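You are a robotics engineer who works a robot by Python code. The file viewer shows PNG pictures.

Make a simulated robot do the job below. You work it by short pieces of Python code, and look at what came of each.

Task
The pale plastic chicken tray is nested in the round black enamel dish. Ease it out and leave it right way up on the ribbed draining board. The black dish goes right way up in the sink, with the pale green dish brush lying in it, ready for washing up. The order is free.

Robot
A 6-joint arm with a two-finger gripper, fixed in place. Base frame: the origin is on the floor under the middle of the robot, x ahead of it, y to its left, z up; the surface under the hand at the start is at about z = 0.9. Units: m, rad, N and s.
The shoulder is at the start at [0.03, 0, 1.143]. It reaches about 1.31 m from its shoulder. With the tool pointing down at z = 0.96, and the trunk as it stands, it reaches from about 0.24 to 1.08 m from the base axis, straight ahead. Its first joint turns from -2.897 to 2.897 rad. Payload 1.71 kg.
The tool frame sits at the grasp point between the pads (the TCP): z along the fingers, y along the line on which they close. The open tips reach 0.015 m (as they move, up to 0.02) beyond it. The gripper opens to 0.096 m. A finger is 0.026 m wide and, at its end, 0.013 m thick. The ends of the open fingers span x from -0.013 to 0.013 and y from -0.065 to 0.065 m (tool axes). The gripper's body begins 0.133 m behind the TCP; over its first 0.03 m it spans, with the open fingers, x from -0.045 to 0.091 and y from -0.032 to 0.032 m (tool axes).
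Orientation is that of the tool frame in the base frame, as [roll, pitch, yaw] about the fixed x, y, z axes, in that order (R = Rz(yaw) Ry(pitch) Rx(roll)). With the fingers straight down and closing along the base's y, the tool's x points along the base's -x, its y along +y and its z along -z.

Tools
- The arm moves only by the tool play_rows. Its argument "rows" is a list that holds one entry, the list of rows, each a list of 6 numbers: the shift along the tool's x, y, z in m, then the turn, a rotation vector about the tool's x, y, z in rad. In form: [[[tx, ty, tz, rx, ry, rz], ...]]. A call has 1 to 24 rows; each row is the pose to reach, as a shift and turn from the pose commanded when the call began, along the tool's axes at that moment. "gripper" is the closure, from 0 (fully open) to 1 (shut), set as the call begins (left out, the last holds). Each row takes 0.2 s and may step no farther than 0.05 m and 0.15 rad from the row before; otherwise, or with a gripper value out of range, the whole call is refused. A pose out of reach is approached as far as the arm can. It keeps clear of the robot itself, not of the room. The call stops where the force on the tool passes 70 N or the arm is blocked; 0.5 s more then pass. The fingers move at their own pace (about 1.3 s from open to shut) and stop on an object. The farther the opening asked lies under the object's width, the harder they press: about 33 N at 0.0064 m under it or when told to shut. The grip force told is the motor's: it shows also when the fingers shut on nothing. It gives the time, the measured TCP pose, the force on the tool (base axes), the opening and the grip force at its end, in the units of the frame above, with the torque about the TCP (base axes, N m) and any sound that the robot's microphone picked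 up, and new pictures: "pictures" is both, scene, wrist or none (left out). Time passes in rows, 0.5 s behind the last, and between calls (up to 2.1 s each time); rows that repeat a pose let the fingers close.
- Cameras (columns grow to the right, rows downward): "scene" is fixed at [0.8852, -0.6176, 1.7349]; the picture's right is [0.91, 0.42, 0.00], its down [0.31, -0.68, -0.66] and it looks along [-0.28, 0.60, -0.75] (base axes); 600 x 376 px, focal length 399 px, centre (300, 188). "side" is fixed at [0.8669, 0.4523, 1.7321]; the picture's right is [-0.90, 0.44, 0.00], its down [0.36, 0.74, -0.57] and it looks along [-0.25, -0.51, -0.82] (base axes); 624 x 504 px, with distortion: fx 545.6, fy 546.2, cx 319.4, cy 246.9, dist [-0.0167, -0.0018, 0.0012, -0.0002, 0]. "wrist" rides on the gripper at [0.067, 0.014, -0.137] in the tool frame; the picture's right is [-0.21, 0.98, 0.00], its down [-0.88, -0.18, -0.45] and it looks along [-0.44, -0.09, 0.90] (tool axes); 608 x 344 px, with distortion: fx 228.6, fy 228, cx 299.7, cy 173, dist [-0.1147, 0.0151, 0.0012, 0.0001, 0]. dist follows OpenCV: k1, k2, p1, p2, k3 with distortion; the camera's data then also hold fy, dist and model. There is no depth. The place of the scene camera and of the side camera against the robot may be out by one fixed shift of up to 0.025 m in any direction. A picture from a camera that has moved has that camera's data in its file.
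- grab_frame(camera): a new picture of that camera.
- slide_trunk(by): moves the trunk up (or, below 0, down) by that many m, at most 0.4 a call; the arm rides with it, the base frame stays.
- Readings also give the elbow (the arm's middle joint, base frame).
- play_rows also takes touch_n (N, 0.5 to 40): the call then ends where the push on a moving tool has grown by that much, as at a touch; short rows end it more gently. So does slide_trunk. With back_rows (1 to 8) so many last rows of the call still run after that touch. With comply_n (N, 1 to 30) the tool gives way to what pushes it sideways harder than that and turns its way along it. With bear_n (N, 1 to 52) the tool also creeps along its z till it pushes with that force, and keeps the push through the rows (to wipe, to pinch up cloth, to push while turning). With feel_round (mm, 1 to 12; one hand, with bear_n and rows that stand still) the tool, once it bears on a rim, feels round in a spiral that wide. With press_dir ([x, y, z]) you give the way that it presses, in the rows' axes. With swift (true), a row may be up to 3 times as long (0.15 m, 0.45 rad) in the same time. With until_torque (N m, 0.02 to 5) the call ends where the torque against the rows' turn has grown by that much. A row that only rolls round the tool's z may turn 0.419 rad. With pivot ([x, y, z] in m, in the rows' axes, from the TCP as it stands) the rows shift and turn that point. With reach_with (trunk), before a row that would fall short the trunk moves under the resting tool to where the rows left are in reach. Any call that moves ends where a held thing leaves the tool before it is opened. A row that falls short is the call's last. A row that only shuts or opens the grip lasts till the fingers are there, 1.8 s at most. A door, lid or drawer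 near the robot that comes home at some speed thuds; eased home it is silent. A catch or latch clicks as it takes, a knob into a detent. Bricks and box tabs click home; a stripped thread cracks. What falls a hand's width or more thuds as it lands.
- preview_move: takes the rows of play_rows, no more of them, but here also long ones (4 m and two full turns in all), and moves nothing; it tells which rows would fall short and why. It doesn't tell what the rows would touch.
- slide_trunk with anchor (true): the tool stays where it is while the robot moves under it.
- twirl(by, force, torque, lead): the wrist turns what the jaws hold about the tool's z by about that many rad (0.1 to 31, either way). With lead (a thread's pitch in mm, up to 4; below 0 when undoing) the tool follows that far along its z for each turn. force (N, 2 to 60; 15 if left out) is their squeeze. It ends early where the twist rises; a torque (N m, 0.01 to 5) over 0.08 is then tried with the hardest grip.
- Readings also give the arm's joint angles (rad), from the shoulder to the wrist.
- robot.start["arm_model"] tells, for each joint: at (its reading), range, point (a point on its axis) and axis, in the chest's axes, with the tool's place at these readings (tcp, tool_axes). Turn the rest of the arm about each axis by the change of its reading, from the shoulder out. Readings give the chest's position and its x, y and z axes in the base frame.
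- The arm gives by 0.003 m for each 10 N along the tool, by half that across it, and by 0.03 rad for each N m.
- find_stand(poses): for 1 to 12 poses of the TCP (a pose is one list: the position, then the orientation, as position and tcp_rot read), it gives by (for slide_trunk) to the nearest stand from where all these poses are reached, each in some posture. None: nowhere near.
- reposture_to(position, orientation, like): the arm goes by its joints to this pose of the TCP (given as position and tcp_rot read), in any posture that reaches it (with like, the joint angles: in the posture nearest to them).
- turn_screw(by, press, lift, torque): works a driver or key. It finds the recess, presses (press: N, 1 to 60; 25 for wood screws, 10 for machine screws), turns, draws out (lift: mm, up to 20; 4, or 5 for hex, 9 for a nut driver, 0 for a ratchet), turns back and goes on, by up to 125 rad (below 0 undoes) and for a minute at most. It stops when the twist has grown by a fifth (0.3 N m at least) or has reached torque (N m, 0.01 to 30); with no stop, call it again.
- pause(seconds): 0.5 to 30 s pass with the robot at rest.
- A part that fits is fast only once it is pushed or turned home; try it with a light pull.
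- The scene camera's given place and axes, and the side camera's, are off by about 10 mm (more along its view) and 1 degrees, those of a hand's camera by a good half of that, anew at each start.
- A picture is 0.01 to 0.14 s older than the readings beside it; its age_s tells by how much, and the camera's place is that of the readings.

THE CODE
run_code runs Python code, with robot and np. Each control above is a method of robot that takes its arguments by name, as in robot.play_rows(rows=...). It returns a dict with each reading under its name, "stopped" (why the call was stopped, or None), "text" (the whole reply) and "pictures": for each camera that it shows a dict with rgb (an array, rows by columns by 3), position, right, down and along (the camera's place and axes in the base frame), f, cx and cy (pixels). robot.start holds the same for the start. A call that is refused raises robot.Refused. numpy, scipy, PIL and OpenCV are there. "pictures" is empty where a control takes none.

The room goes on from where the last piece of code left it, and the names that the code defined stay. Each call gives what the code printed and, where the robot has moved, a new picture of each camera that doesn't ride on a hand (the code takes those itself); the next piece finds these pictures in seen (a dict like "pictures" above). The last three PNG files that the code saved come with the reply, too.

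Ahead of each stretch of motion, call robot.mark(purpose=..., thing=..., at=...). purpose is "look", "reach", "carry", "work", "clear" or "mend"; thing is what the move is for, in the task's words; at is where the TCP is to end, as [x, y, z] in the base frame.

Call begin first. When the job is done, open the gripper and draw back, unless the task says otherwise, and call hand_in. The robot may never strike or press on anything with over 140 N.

Request:
begin()

```text
The code runs in /workdir/runs/start0.
time: 0.0
position: [0.4705, 0.2656, 1.2278]
tcp_rot: [3.139, -0.001, -3.141]
wrist_force: [0.6, 0.8, 0.2]
ft_torque: [0.03, -0.01, 0.02]
grip_width: 0.0959
finger_force: 0.1
joint angles: [-0.569, -0.08, 0.0, 1.908, -0.007, 1.559, 0.569]
elbow: [-0.0036, -0.0203, 1.6371]
trunk travel left (down, up): [-0.31, 0.08]
chest position: [0.0179, 0.0, 1.1424]
chest axes: [[0.9999, -0.0001, -0.0156], [0.0001, 1.0, 0.0], [0.0156, 0.0, 0.9999]]
at 0 s; pictures: scene, side
```

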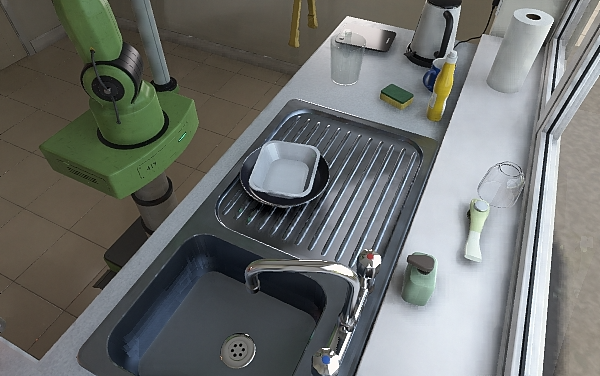

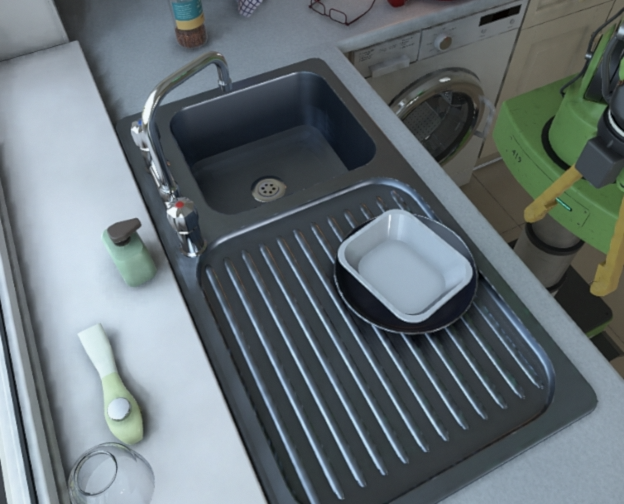

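```python
import cv2, json
from PIL import Image
from scipy.spatial.transform import Rotation as Rot
s=robot.start
print({k:(v if k not in('pictures',) else list(v.keys())) for k,v in s.items()})
P={}
for c in ['scene','side','wrist']:
    r=robot.grab_frame(camera=c)
    P[c]=r['pictures'][c]
    print(c,{k:v for k,v in P[c].items() if k!='rgb'})
def save(p,name,box=None,k=2):
    im=Image.fromarray(p['rgb'] if isinstance(p,dict) else p)
    if box: im=im.crop(box)
    im=im.resize((int(im.width*k),int(im.height*k)),Image.LANCZOS); im.save(name)
for c in P: save(P[c],c+'.png')
```

```text
{'stopped': None, 'text': 'time: 0.0\nposition: [0.4705, 0.2656, 1.2278]\ntcp_rot: [3.139, -0.001, -3.141]\nwrist_force: [0.6, 0.8, 0.2]\nft_torque: [0.03, -0.01, 0.02]\ngrip_width: 0.0959\nfinger_force: 0.1\njoint angles: [-0.569, -0.08, 0.0, 1.908, -0.007, 1.559, 0.569]\nelbow: [-0.0036, -0.0203, 1.6371]\ntrunk travel left (down, up): [-0.31, 0.08]\nchest position: [0.0179, 0.0, 1.1424]\nchest axes: [[0.9999, -0.0001, -0.0156], [0.0001, 1.0, 0.0], [0.0156, 0.0, 0.9999]]', 'time': 0.0, 'position': [0.4705, 0.2656, 1.2278], 'tcp_rot': [3.139, -0.001, -3.141], 'wrist_force': [0.6, 0.8, 0.2], 'ft_torque': [0.03, -0.01, 0.02], 'grip_width': 0.0959, 'finger_force': 0.1, 'joint angles': [-0.569, -0.08, 0.0, 1.908, -0.007, 1.559, 0.569], 'elbow': [-0.0036, -0.0203, 1.6371], 'trunk travel left (down, up)': [-0.31, 0.08], 'chest position': [0.0179, 0.0, 1.1424], 'chest axes': [[0.9999, -0.0001, -0.0156], [0.0001, 1.0, 0.0], [0.0156, 0.0, 0.9999]], 'pictures': ['scene', 'wrist', 'side'], 'arm_model': {'at': [-0.5688, -0.07941, 0.0, 1.90799, -0.00698, 1.55806, 0.5688], 'range': [[-2.86234, 2.86234], [-0.90757, 1.46608], [0.0, 0.0], [0.48869, 2.9147], [-2.86234, 2.86234], [-2.00713, 2.00713], [-3.00197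, 3.00197]], 'point': [[0.015, 0.0, -0.1774], [0.0122, -0.0001, 0.0006], [-0.0002, -0.0065, 0.1497], [-0.029, -0.0214, 0.4977], [0.3398, 0.2128, 0.351], [0.424, 0.2666, 0.3523], [0.426, 0.2667, 0.2873]], 'axis': [[0.0156, 0.0, -0.9999], [0.0, 0.0, 0.0], [0.0, 0.0, 0.0], [0.0, 0.0, 0.0], [0.8425, 0.5386, 0.0131], [-0.5384, 0.8426, -0.0154], [0.0301, 0.001, -0.9996]], 'slides': [False, False, False, False, False, False, False], 'tcp': [0.4316, 0.2669, 0.1004], 'tool_axes': [[-0.9996, 0.0001, -0.0301], [0.0, 1.0, 0.001], [0.0301, 0.001, -0.9996]]}}
scene {'position': array([ 0.8852, -0.6176,  1.7349]), 'right': array([0.9082, 0.4186, 0.    ]), 'down': array([ 0.3146, -0.6825, -0.6597]), 'along': array([-0.2761,  0.5991, -0.7515]), 'f': 399.0, 'cx': 300.0, 'cy': 188.0, 'age_s': 0.076}
side {'position': array([0.8669, 0.4523, 1.7321]), 'right': array([-0.8966,  0.4428,  0.    ]), 'down': array([ 0.3637,  0.7365, -0.5704]), 'along': array([-0.2526, -0.5114, -0.8214]), 'f': 545.6, 'cx': 319.4, 'cy': 246.9, 'fy': 546.2, 'dist': array([-0.0167, -0.0018,  0.0012, -0.0002,  0.    ]), 'model': 'radial', 'age_s': 0.061}
wrist {'position': array([0.4029, 0.2813, 1.365 ]), 'right': array([2.072e-01, 9.783e-01, 7.000e-04]), 'down': array([ 0.8771, -0.1861,  0.4429]), 'along': array([ 0.4334, -0.0912, -0.8965]), 'f': 228.6, 'cx': 299.7, 'cy': 173.0, 'fy': 228.0, 'dist': array([-1.147e-01,  1.510e-02,  1.200e-03,  1.000e-04,  0.000e+00]), 'model': 'radial', 'age_s': 0.035}
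at 0 s; pictures: scene.png, side.png, wrist.png
```

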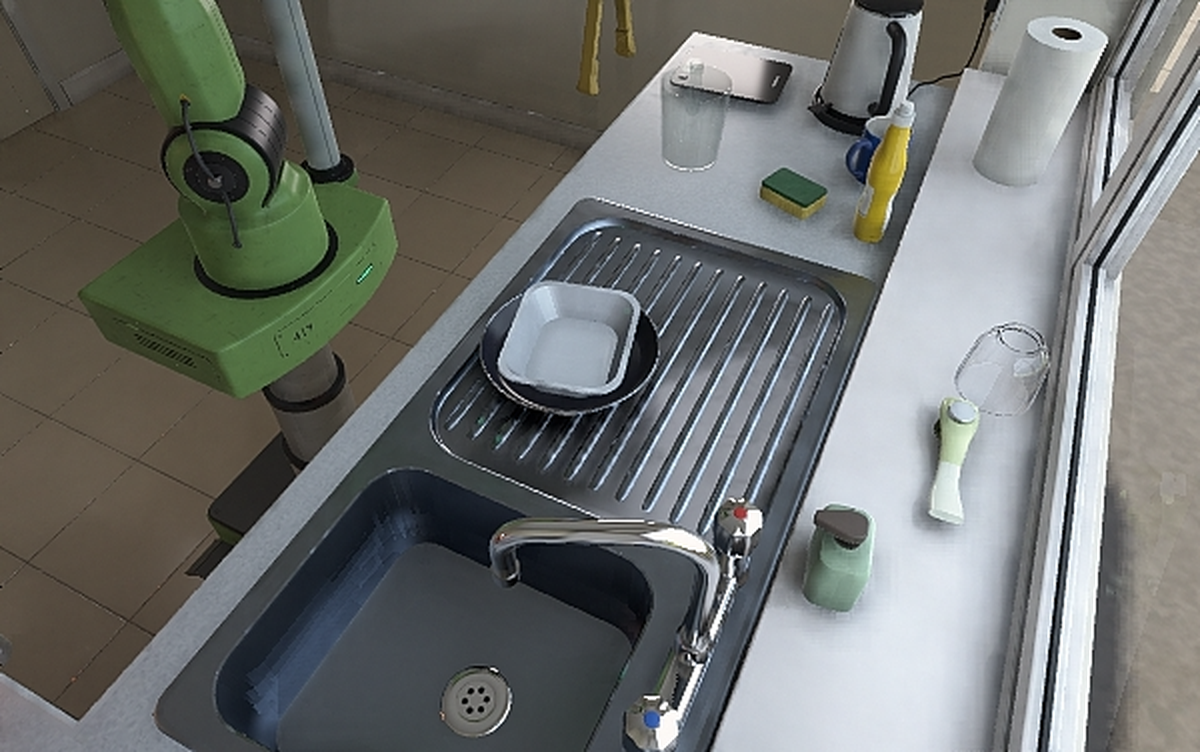

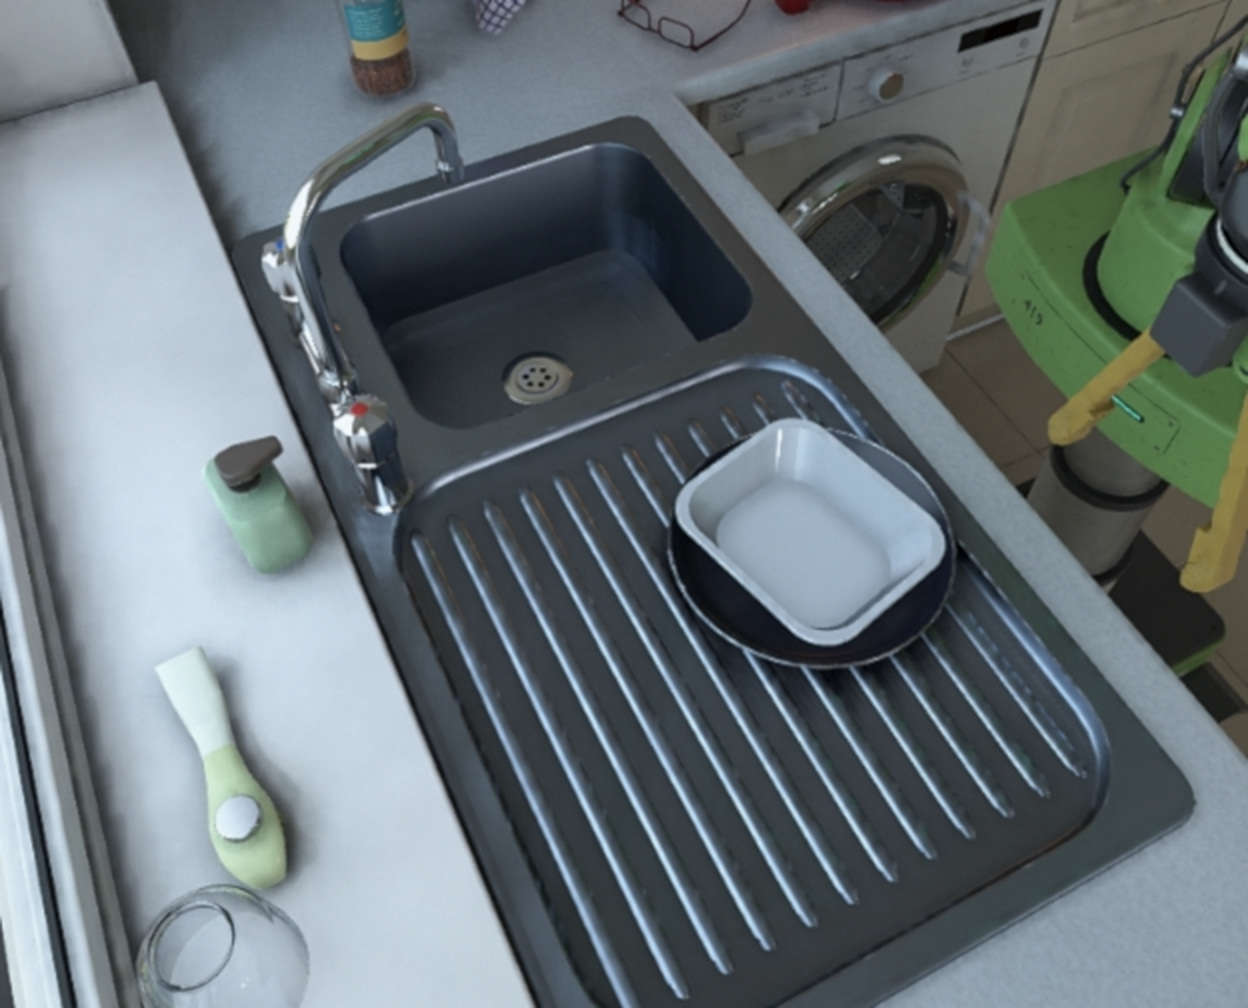

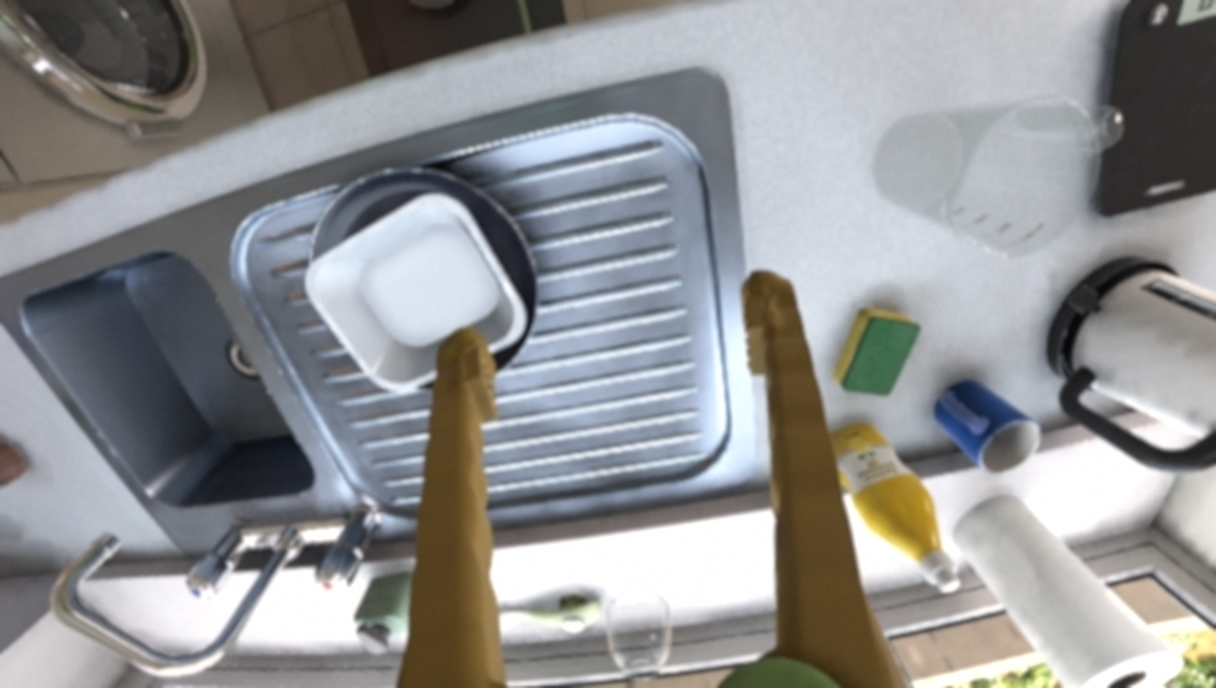

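```python
def KD(p):
    K=np.array([[p['f'],0,p['cx']],[0,p.get('fy',p['f']),p['cy']],[0,0,1.]])
    return K,np.array(p.get('dist',np.zeros(5)),float)
def Rc(p):
    return np.array([p['right'],p['down'],p['along']],float).T
def ray(p,uv):
    K,D=KD(p)
    n=cv2.undistortPointsIter(np.array([[uv]],float),K,D,None,None,(3,100,1e-9))[0,0]
    d=Rc(p)@np.array([n[0],n[1],1]); return np.array(p['position'],float),d/np.linalg.norm(d)
def onz(p,uv,z):
    o,d=ray(p,uv); return o+d*(z-o[2])/d[2]
def proj(p,X):
    K,D=KD(p); X=np.atleast_2d(X)
    Xc=(X-np.array(p['position']))@np.linalg.inv(Rc(p)).T
    return cv2.projectPoints(Xc.astype(float),np.zeros(3),np.zeros(3),K,D)[0][:,0]
def tri(obs):
    A=np.zeros((3,3));b=np.zeros(3)
    rs=[ray(p,uv) for p,uv in obs]
    for o,d in rs:
        M=np.eye(3)-np.outer(d,d);A+=M;b+=M@o
    X=np.linalg.solve(A,b)
    return X,[round(float(np.linalg.norm(np.cross(X-o,d))),4) for o,d in rs]
from PIL import ImageDraw
def zoom(p,name,box,k=6,pts=None,lines=None,grid=10,gain=1.0):
    a=p['rgb']
    if gain!=1: a=(255*(a/255.)**(1/gain)).astype(np.uint8)
    im=Image.fromarray(a).crop(box); im=im.resize((int(im.width*k),int(im.height*k)),Image.BICUBIC)
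    d=ImageDraw.Draw(im)
    f=lambda u,v:((u+.5-box[0])*k,(v+.5-box[1])*k)
    if grid:
        for u in range((box[0]//grid+1)*grid,box[2],grid):
            x=f(u,0)[0]; d.line([x,0,x,8],fill='yellow'); d.text((x-8,9),str(u),fill='yellow')
        for v in range((box[1]//grid+1)*grid,box[3],grid):
            y=f(0,v)[1]; d.line([0,y,8,y],fill='yellow'); d.text((10,y-5),str(v),fill='yellow')
        for u in range((box[0]//grid+1)*grid,box[2],grid):
            for v in range((box[1]//grid+1)*grid,box[3],grid):
                x,y=f(u,v); d.point([x,y],fill='yellow')
    if pts is not None:
        for u,v in pts:
            x,y=f(u,v); d.ellipse([x-2,y-2,x+2,y+2],fill='red')
    if lines is not None:
        for i,L in enumerate(lines):
            d.line([f(u,v) for u,v in L],fill=['red','lime','cyan','magenta','orange'][i%5])
    im.save(name)
zoom(P['scene'],'a.png',(200,90,360,250),6)
zoom(P['side'],'b.png',(320,165,500,345),6)
zoom(P['wrist'],'c.png',(110,60,290,220),6)
```

```text
at 0 s; pictures: a.png, b.png, c.png
```

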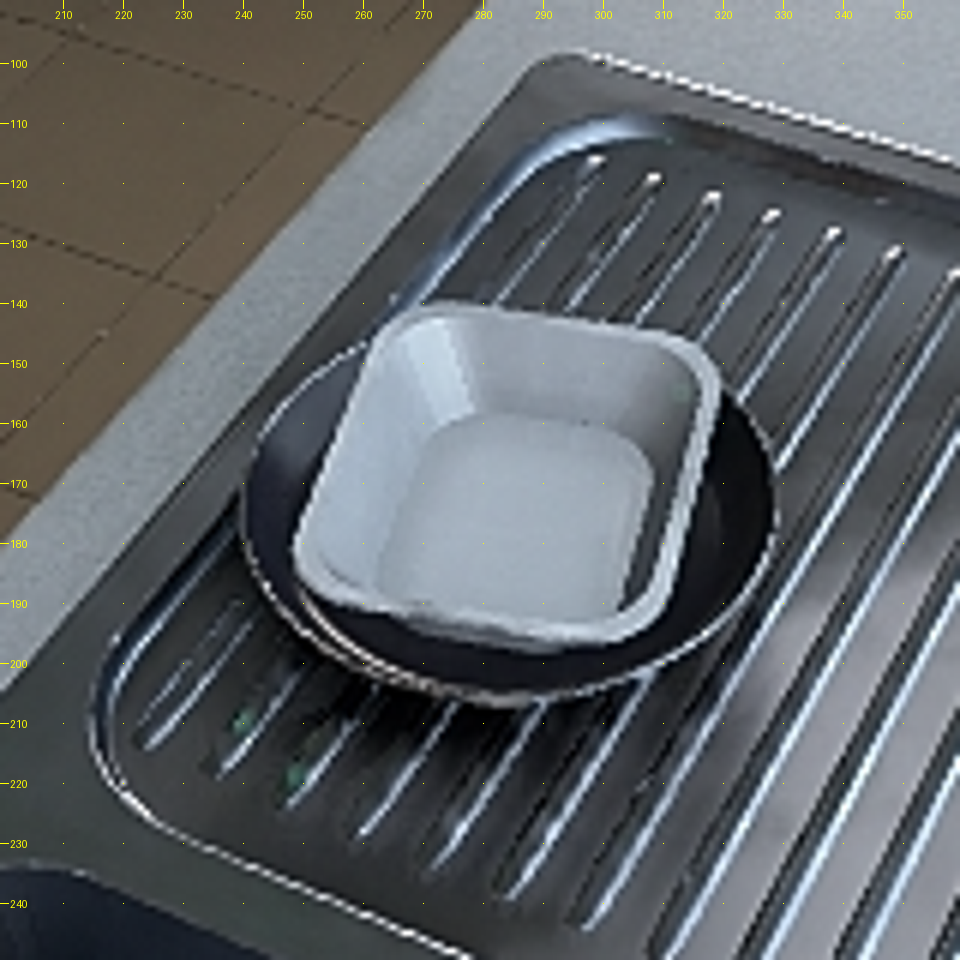

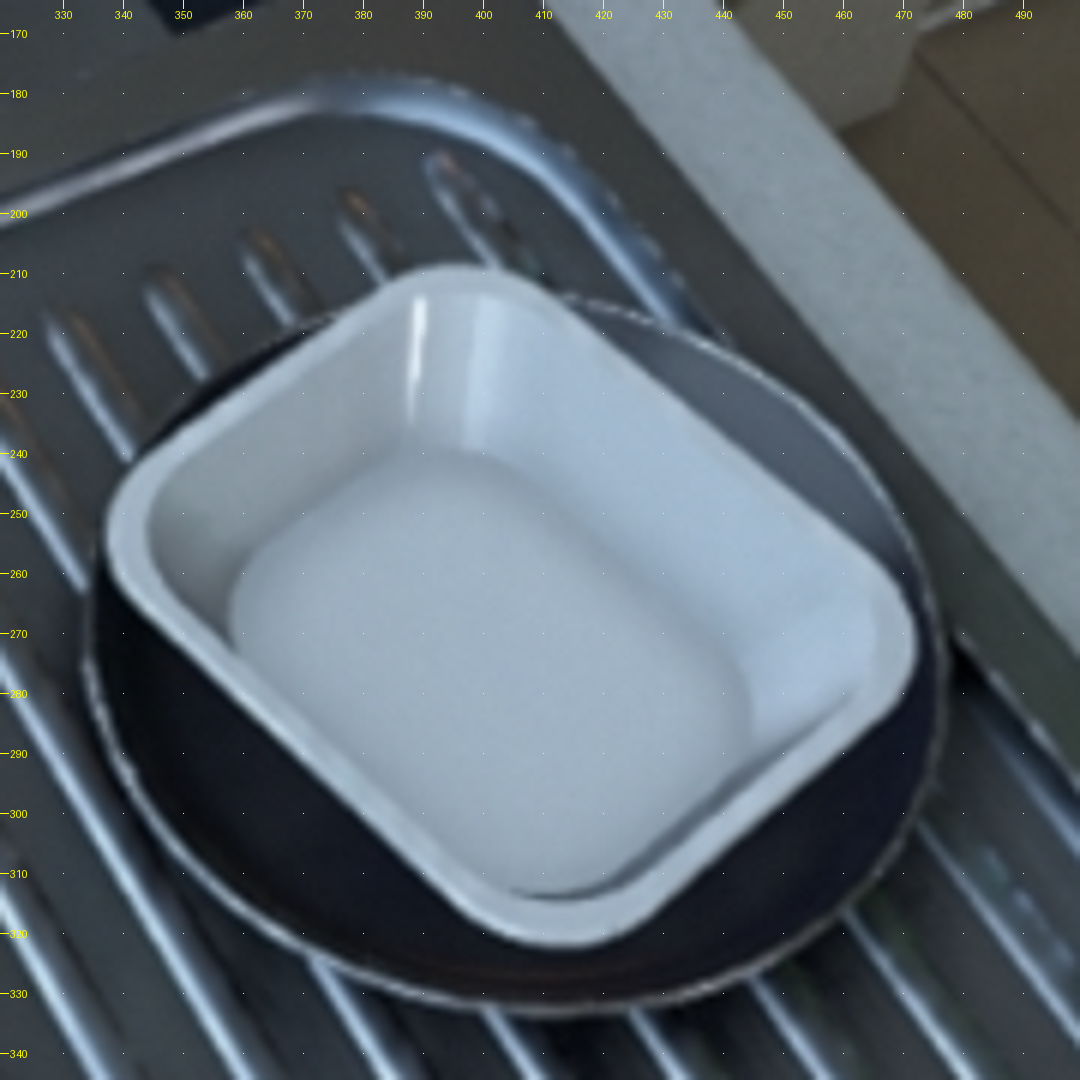

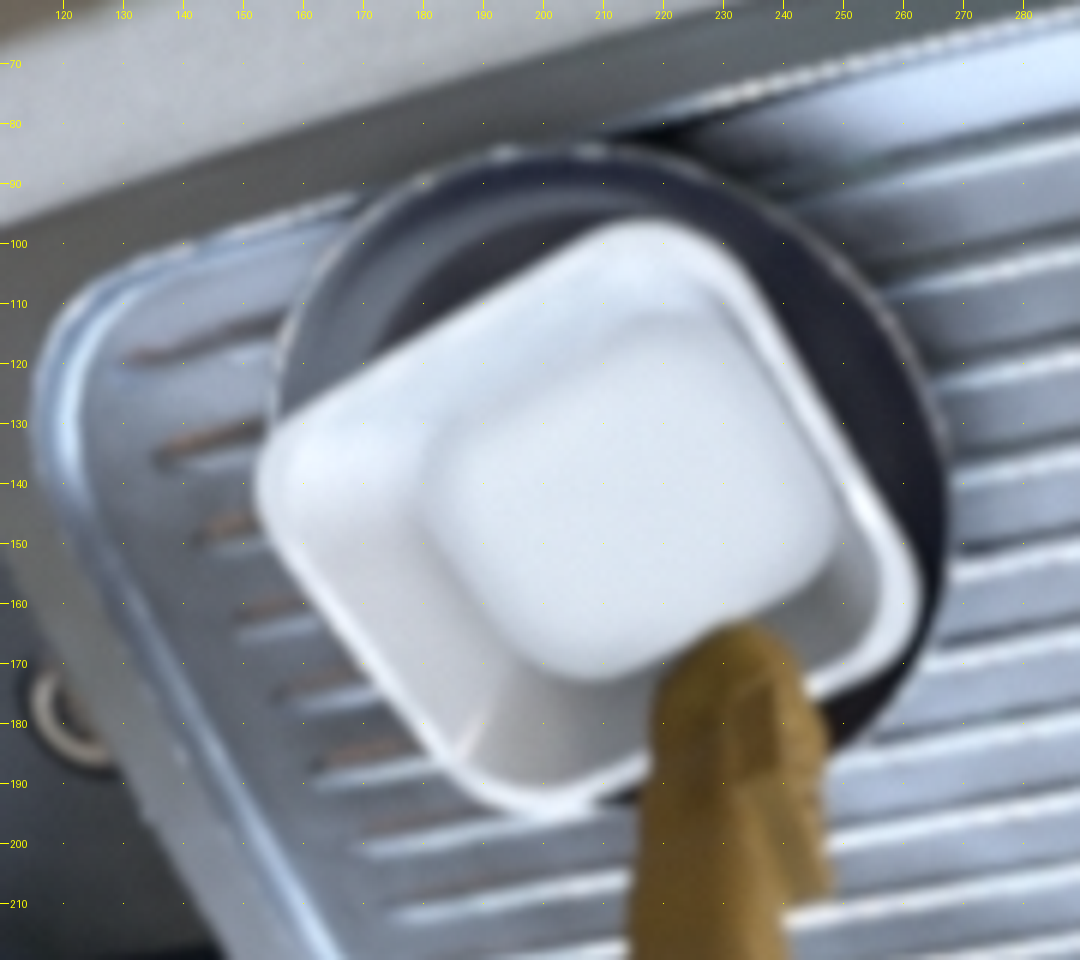

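```python
zoom(P['scene'],'a.png',(270,0,550,200),4,grid=20)
zoom(P['scene'],'b.png',(200,150,540,376),4,grid=20)
zoom(P['wrist'],'c.png',(0,20,400,344),3.5,grid=20)
```

```text
at 0 s; pictures: a.png, b.png, c.png
```

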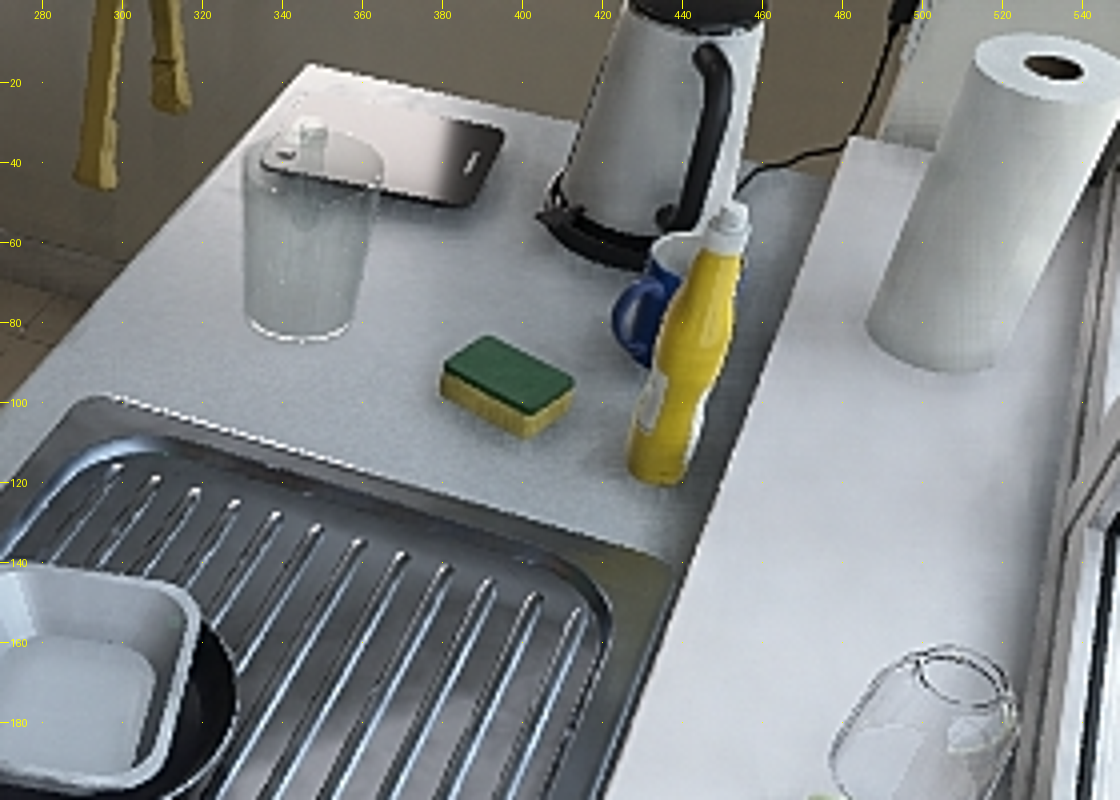

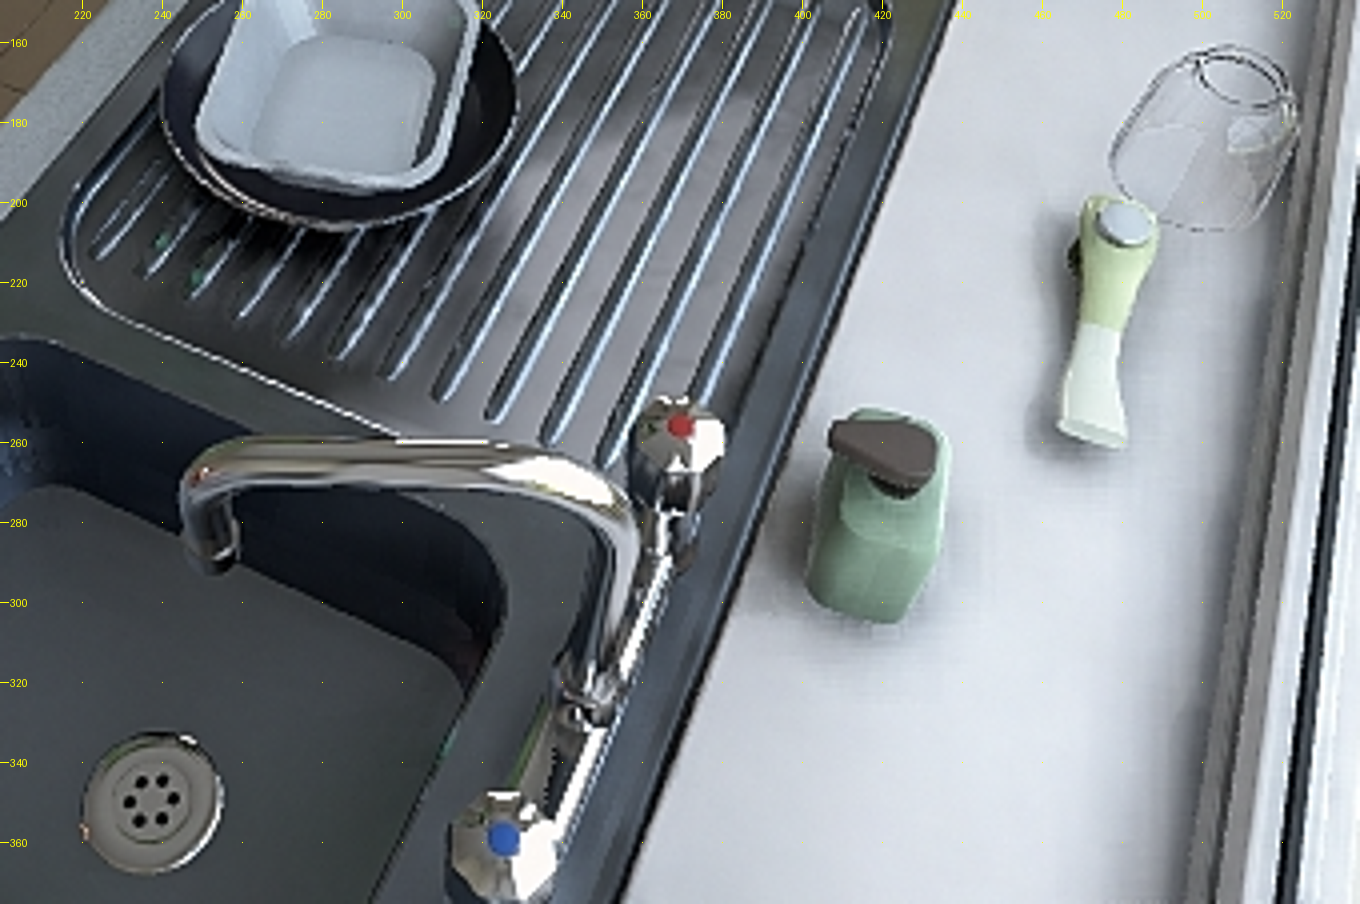

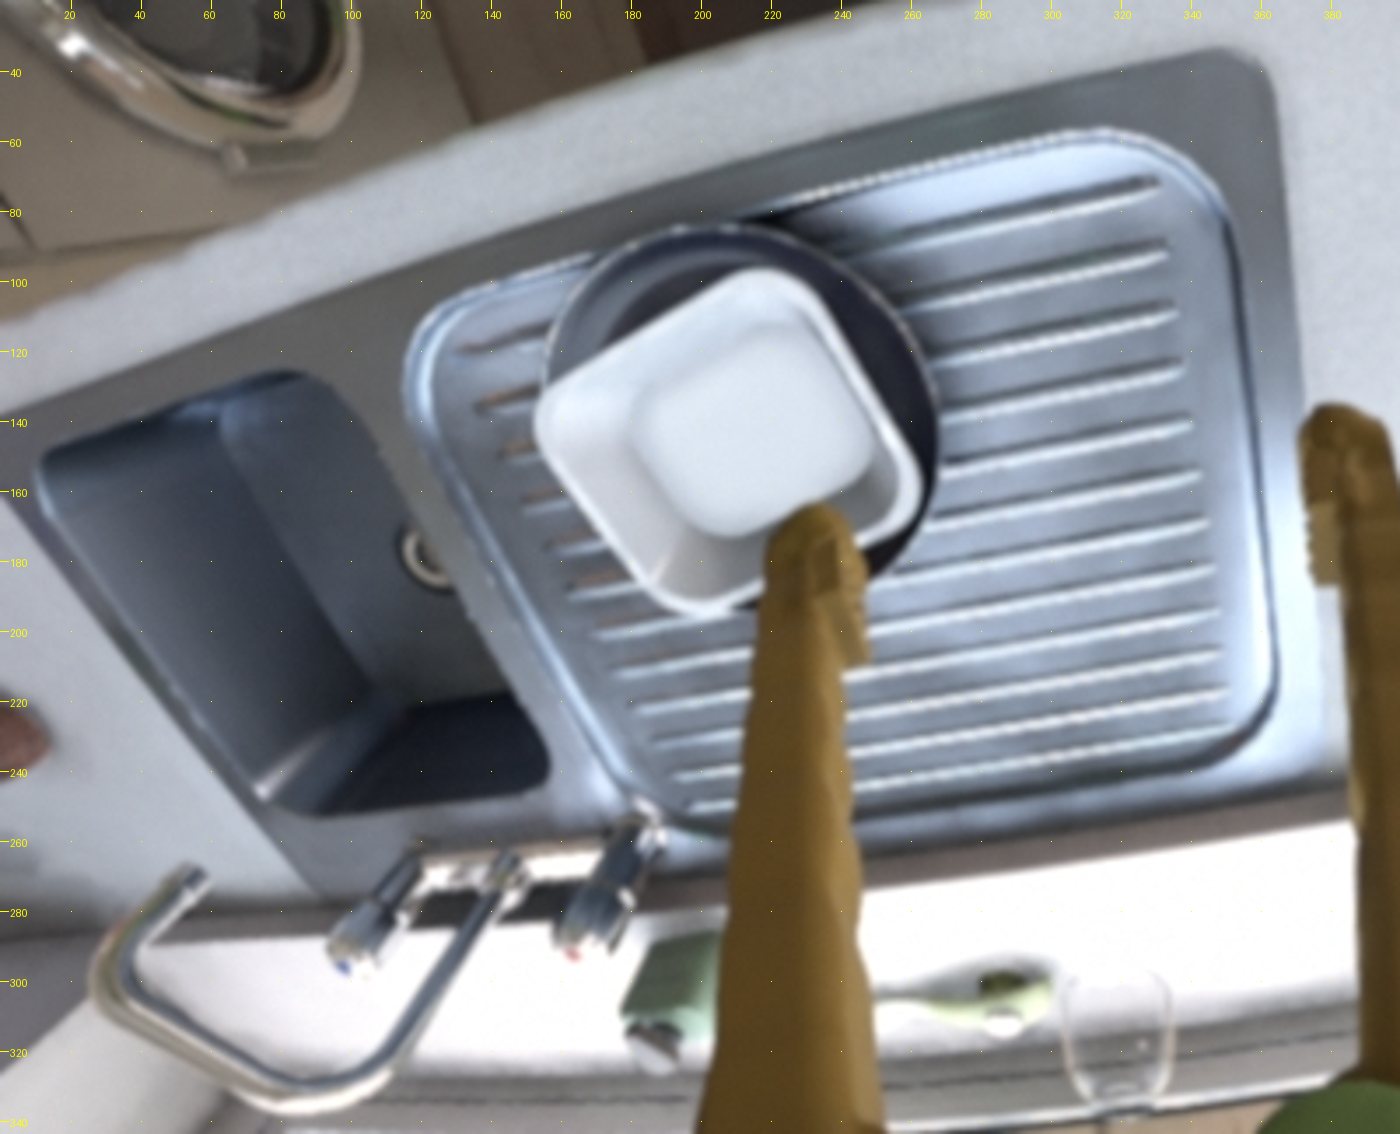

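```python
zoom(P['side'],'a.png',(90,30,400,300),4,grid=20)
zoom(P['side'],'b.png',(280,170,624,504),3.5,grid=20)
zoom(P['side'],'c.png',(20,300,220,504),5,grid=20)
```

```text
at 0 s; pictures: a.png, b.png, c.png
```

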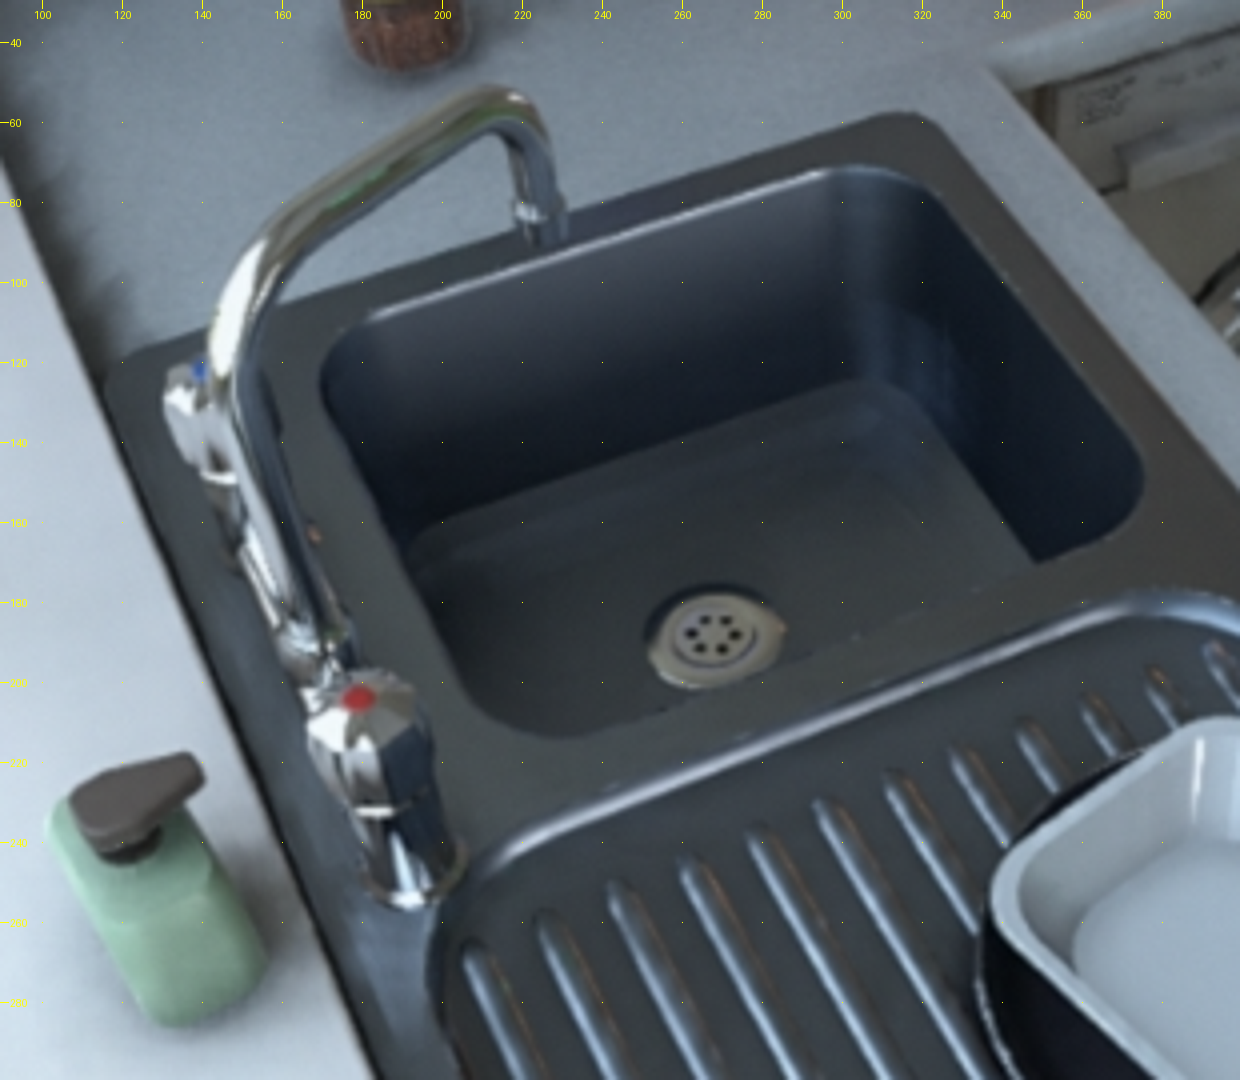

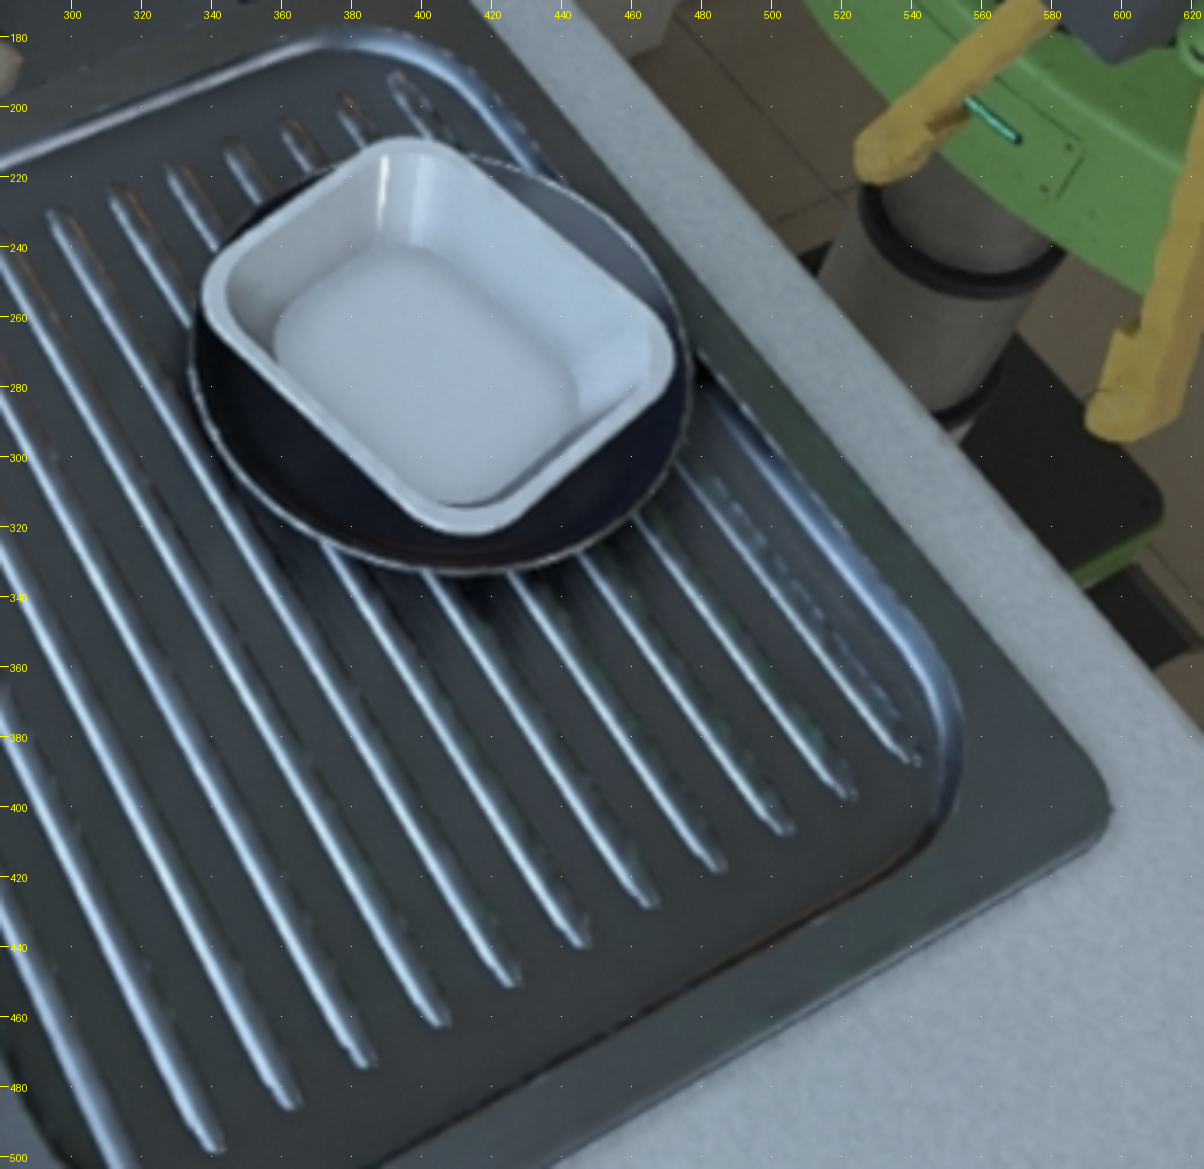

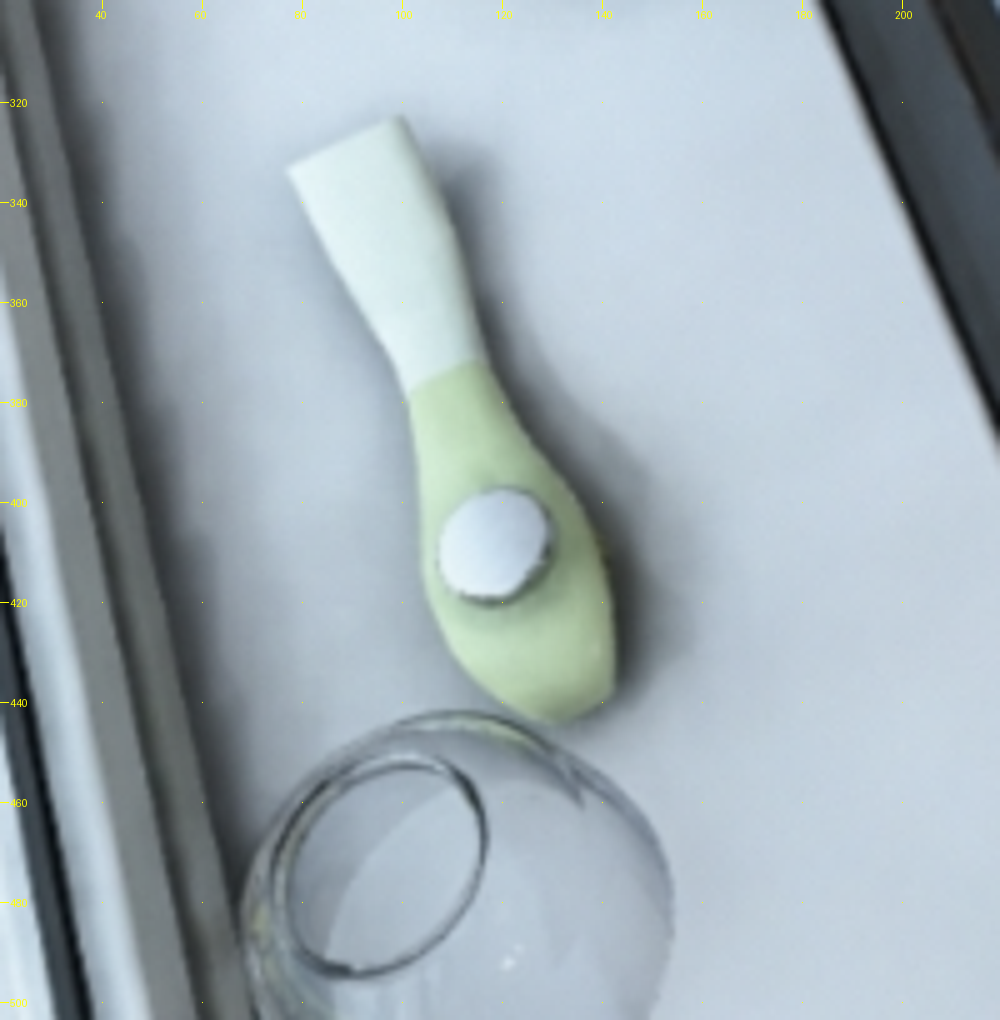

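```python
from scipy.optimize import least_squares
L={}
sc=[(298.7,116),(308.3,119),(318.2,122),(328,125),(338.3,128),(348.5,131.3),(359,134.5),(369.7,138),(381,141),(392,144.5),(403,148),(414.5,151.5)]
sd=[(541,387.5),(523,397),(504.5,407),(485.5,417.5),(466,428),(446,439.5),(426.5,451),(406,462),(385,474),(363.5,486),(341.5,498),None]
wr=[(330.5,71),(332.5,91),(335,108),(337.5,124.5),(340,140),(342.5,154.5),(344.5,168),(346,181),(347.5,193),(348.5,205),(350,216),(351,226)]
for i in range(12): L['A%d'%i]=dict(scene=sc[i],side=sd[i],wrist=wr[i])
sd=[(392.5,190),(377.5,196),(361.5,202.5),(346,209),(329.5,216),(312.5,222),(295.5,229),(279,236),(261.5,243),(243.5,250),(225.5,257.5),(207.5,265)]
sc=[(223,213.5),(235,218.5),(246.5,223.5),(258.5,228.5),(270.5,234),(283,239),(296,244),(308.5,249.5),(322,254.5),(335.5,260.5),(349.5,266),None]
wr=[(130,120),(135,137),(141.5,150.5),(148,163.5),(155,176),(161,188.5),(168.5,200),(174,211),(180,221.5),(186,231),(191.5,241),(196,250)]
for i in range(12): L['B%d'%i]=dict(scene=sc[i],side=sd[i],wrist=wr[i])
L['red']=dict(scene=(369.5,256),side=(179,204),wrist=(163,292))
L['blue']=dict(scene=(325.2,359),side=(140,122),wrist=(97.5,296))
L['drain']=dict(scene=(237.4,349.5),side=(267.7,188))
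L['button']=dict(scene=(480.5,204.8),side=(118.3,408.3),wrist=(286,312.5))
for k in L: L[k]={c:v for c,v in L[k].items() if v is not None}
for k in ['A0','A5','A10','B0','B5','B10','red','blue','drain','button']:
    print(k,tri([(P[c],uv) for c,uv in L[k].items()]))
print(tri([(P['scene'],(293.5,46)),(P['side'],(530,218))]),tri([(P['scene'],(312.5,27)),(P['side'],(599,291))]))
def adj(p,d):
    q=dict(p); R=Rot.from_rotvec(d[3:6]).as_matrix()
    q['position']=np.array(p['position'])+d[:3]
    for k in('right','down','along'): q[k]=R@np.array(p[k])
    return q
names=list(L)
X0=np.array([tri([(P[c],uv) for c,uv in L[k].items()])[0] for k in names])
tcp=np.array(s['position'])
tips=[(tcp+[0,-0.0565,-0.014],dict(scene=(293.5,46),side=(530,218))),(tcp+[0,0.0565,-0.014],dict(scene=(312.5,27),side=(599,291)))]
def cams(x): return {c:adj(P[c],x[6*i:6*i+6]) for i,c in enumerate(['scene','side','wrist'])}
def res(x):
    C=cams(x); X=x[21:].reshape(-1,3); r=[]
    for c in C:
        idx=[i for i,k in enumerate(names) if c in L[k]]
        w=np.array([1.2 if names[i][0] in 'AB' else .5 for i in idx])[:,None]
        r+=list(((proj(C[c],X[idx])-np.array([L[names[i]][c] for i in idx]))/w).ravel())
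    for T,o in tips:
        for c in o: r+=list((proj(C[c],T)[0]-o[c])/1.5)
    sh=x[18:21]
    r+=list((x[0:3]-sh)/.008)+list((x[6:9]-sh)/.008)+list(sh/.013)+list(x[3:6]/.012)+list(x[9:12]/.012)+list(x[12:15]/.004)+list(x[15:18]/.007)
    r+=list((X[:12,2]-X[:12,2].mean())/.001)+list((X[12:24,2]-X[12:24,2].mean())/.001)+[(X[24,2]-X[25,2])/.001]
    return np.array(r)
sol=least_squares(res,np.r_[np.zeros(21),X0.ravel()],x_scale=0.01)
np.set_printoptions(precision=4,suppress=True,linewidth=150)
print(sol.cost,sol.x[:18].reshape(3,6),sol.x[18:21])
for k,X in zip(names,sol.x[21:].reshape(-1,3)): print(k,X)
C=cams(sol.x)
```

```text
A0 (array([0.43001118, 0.33457002, 0.90380698]), [0.0123, 0.0102, 0.0028])
A5 (array([0.60580093, 0.33414981, 0.8985165 ]), [0.0114, 0.0098, 0.0026])
A10 (array([0.78296501, 0.33442612, 0.89187229]), [0.0123, 0.0103, 0.0028])
B0 (array([ 0.42441501, -0.1154089 ,  0.89610786]), [0.0044, 0.0113, 0.0088])
B5 (array([ 0.60247351, -0.12011951,  0.89387463]), [0.0061, 0.0087, 0.0051])
B10 (array([ 0.78164575, -0.12016435,  0.88963505]), [0.0057, 0.0092, 0.0062])
red (array([ 0.82643654, -0.16264298,  1.02469315]), [0.0062, 0.0077, 0.0054])
blue (array([ 0.82697271, -0.38892697,  1.02297865]), [0.0007, 0.0051, 0.0048])
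drain (array([ 0.6006319 , -0.36797353,  0.74670144]), [0.0019, 0.0019])
button (array([1.01687818, 0.10997113, 0.98437095]), [0.0108, 0.0095, 0.0034])
(array([0.47967832, 0.21176415, 1.22605824]), [0.0069, 0.0069]) (array([0.48036601, 0.3233435 , 1.22658071]), [0.0099, 0.0099])
15.792325800610973 [[-0.0043  0.0039 -0.0127  0.0044 -0.0008  0.0148]
 [ 0.0011 -0.0015 -0.0078 -0.0041 -0.0088 -0.0115]
 [-0.0041 -0.0029  0.006  -0.0043 -0.0017 -0.0008]] [-0.0013  0.001  -0.0086]
A0 [0.4258 0.3323 0.8941]
A1 [0.4622 0.3311 0.8943]
A2 [0.4973 0.3307 0.8943]
A3 [0.5328 0.3305 0.8943]
A4 [0.5683 0.3303 0.8943]
A5 [0.6041 0.3307 0.8942]
A6 [0.6389 0.3312 0.8942]
A7 [0.674  0.3306 0.8942]
A8 [0.7095 0.3309 0.8941]
A9 [0.7451 0.3305 0.8941]
A10 [0.7804 0.3303 0.8941]
A11 [0.8139 0.3289 0.8942]
B0 [ 0.4224 -0.12    0.8945]
B1 [ 0.459  -0.1221  0.8949]
B2 [ 0.4941 -0.1227  0.8948]
B3 [ 0.5289 -0.1227  0.8948]
B4 [ 0.5646 -0.1227  0.8946]
B5 [ 0.6004 -0.1239  0.8947]
B6 [ 0.6365 -0.1227  0.8947]
B7 [ 0.6711 -0.1232  0.8946]
B8 [ 0.7067 -0.1228  0.8947]
B9 [ 0.7424 -0.1233  0.8946]
B10 [ 0.7782 -0.1231  0.8947]
B11 [ 0.8131 -0.1231  0.8948]
red [ 0.8223 -0.1648  1.0292]
blue [ 0.8226 -0.3881  1.0292]
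drain [ 0.5994 -0.3667  0.7451]
button [1.0093 0.1069 0.9914]
at 0 s; pictures: none, as the robot has not moved
```

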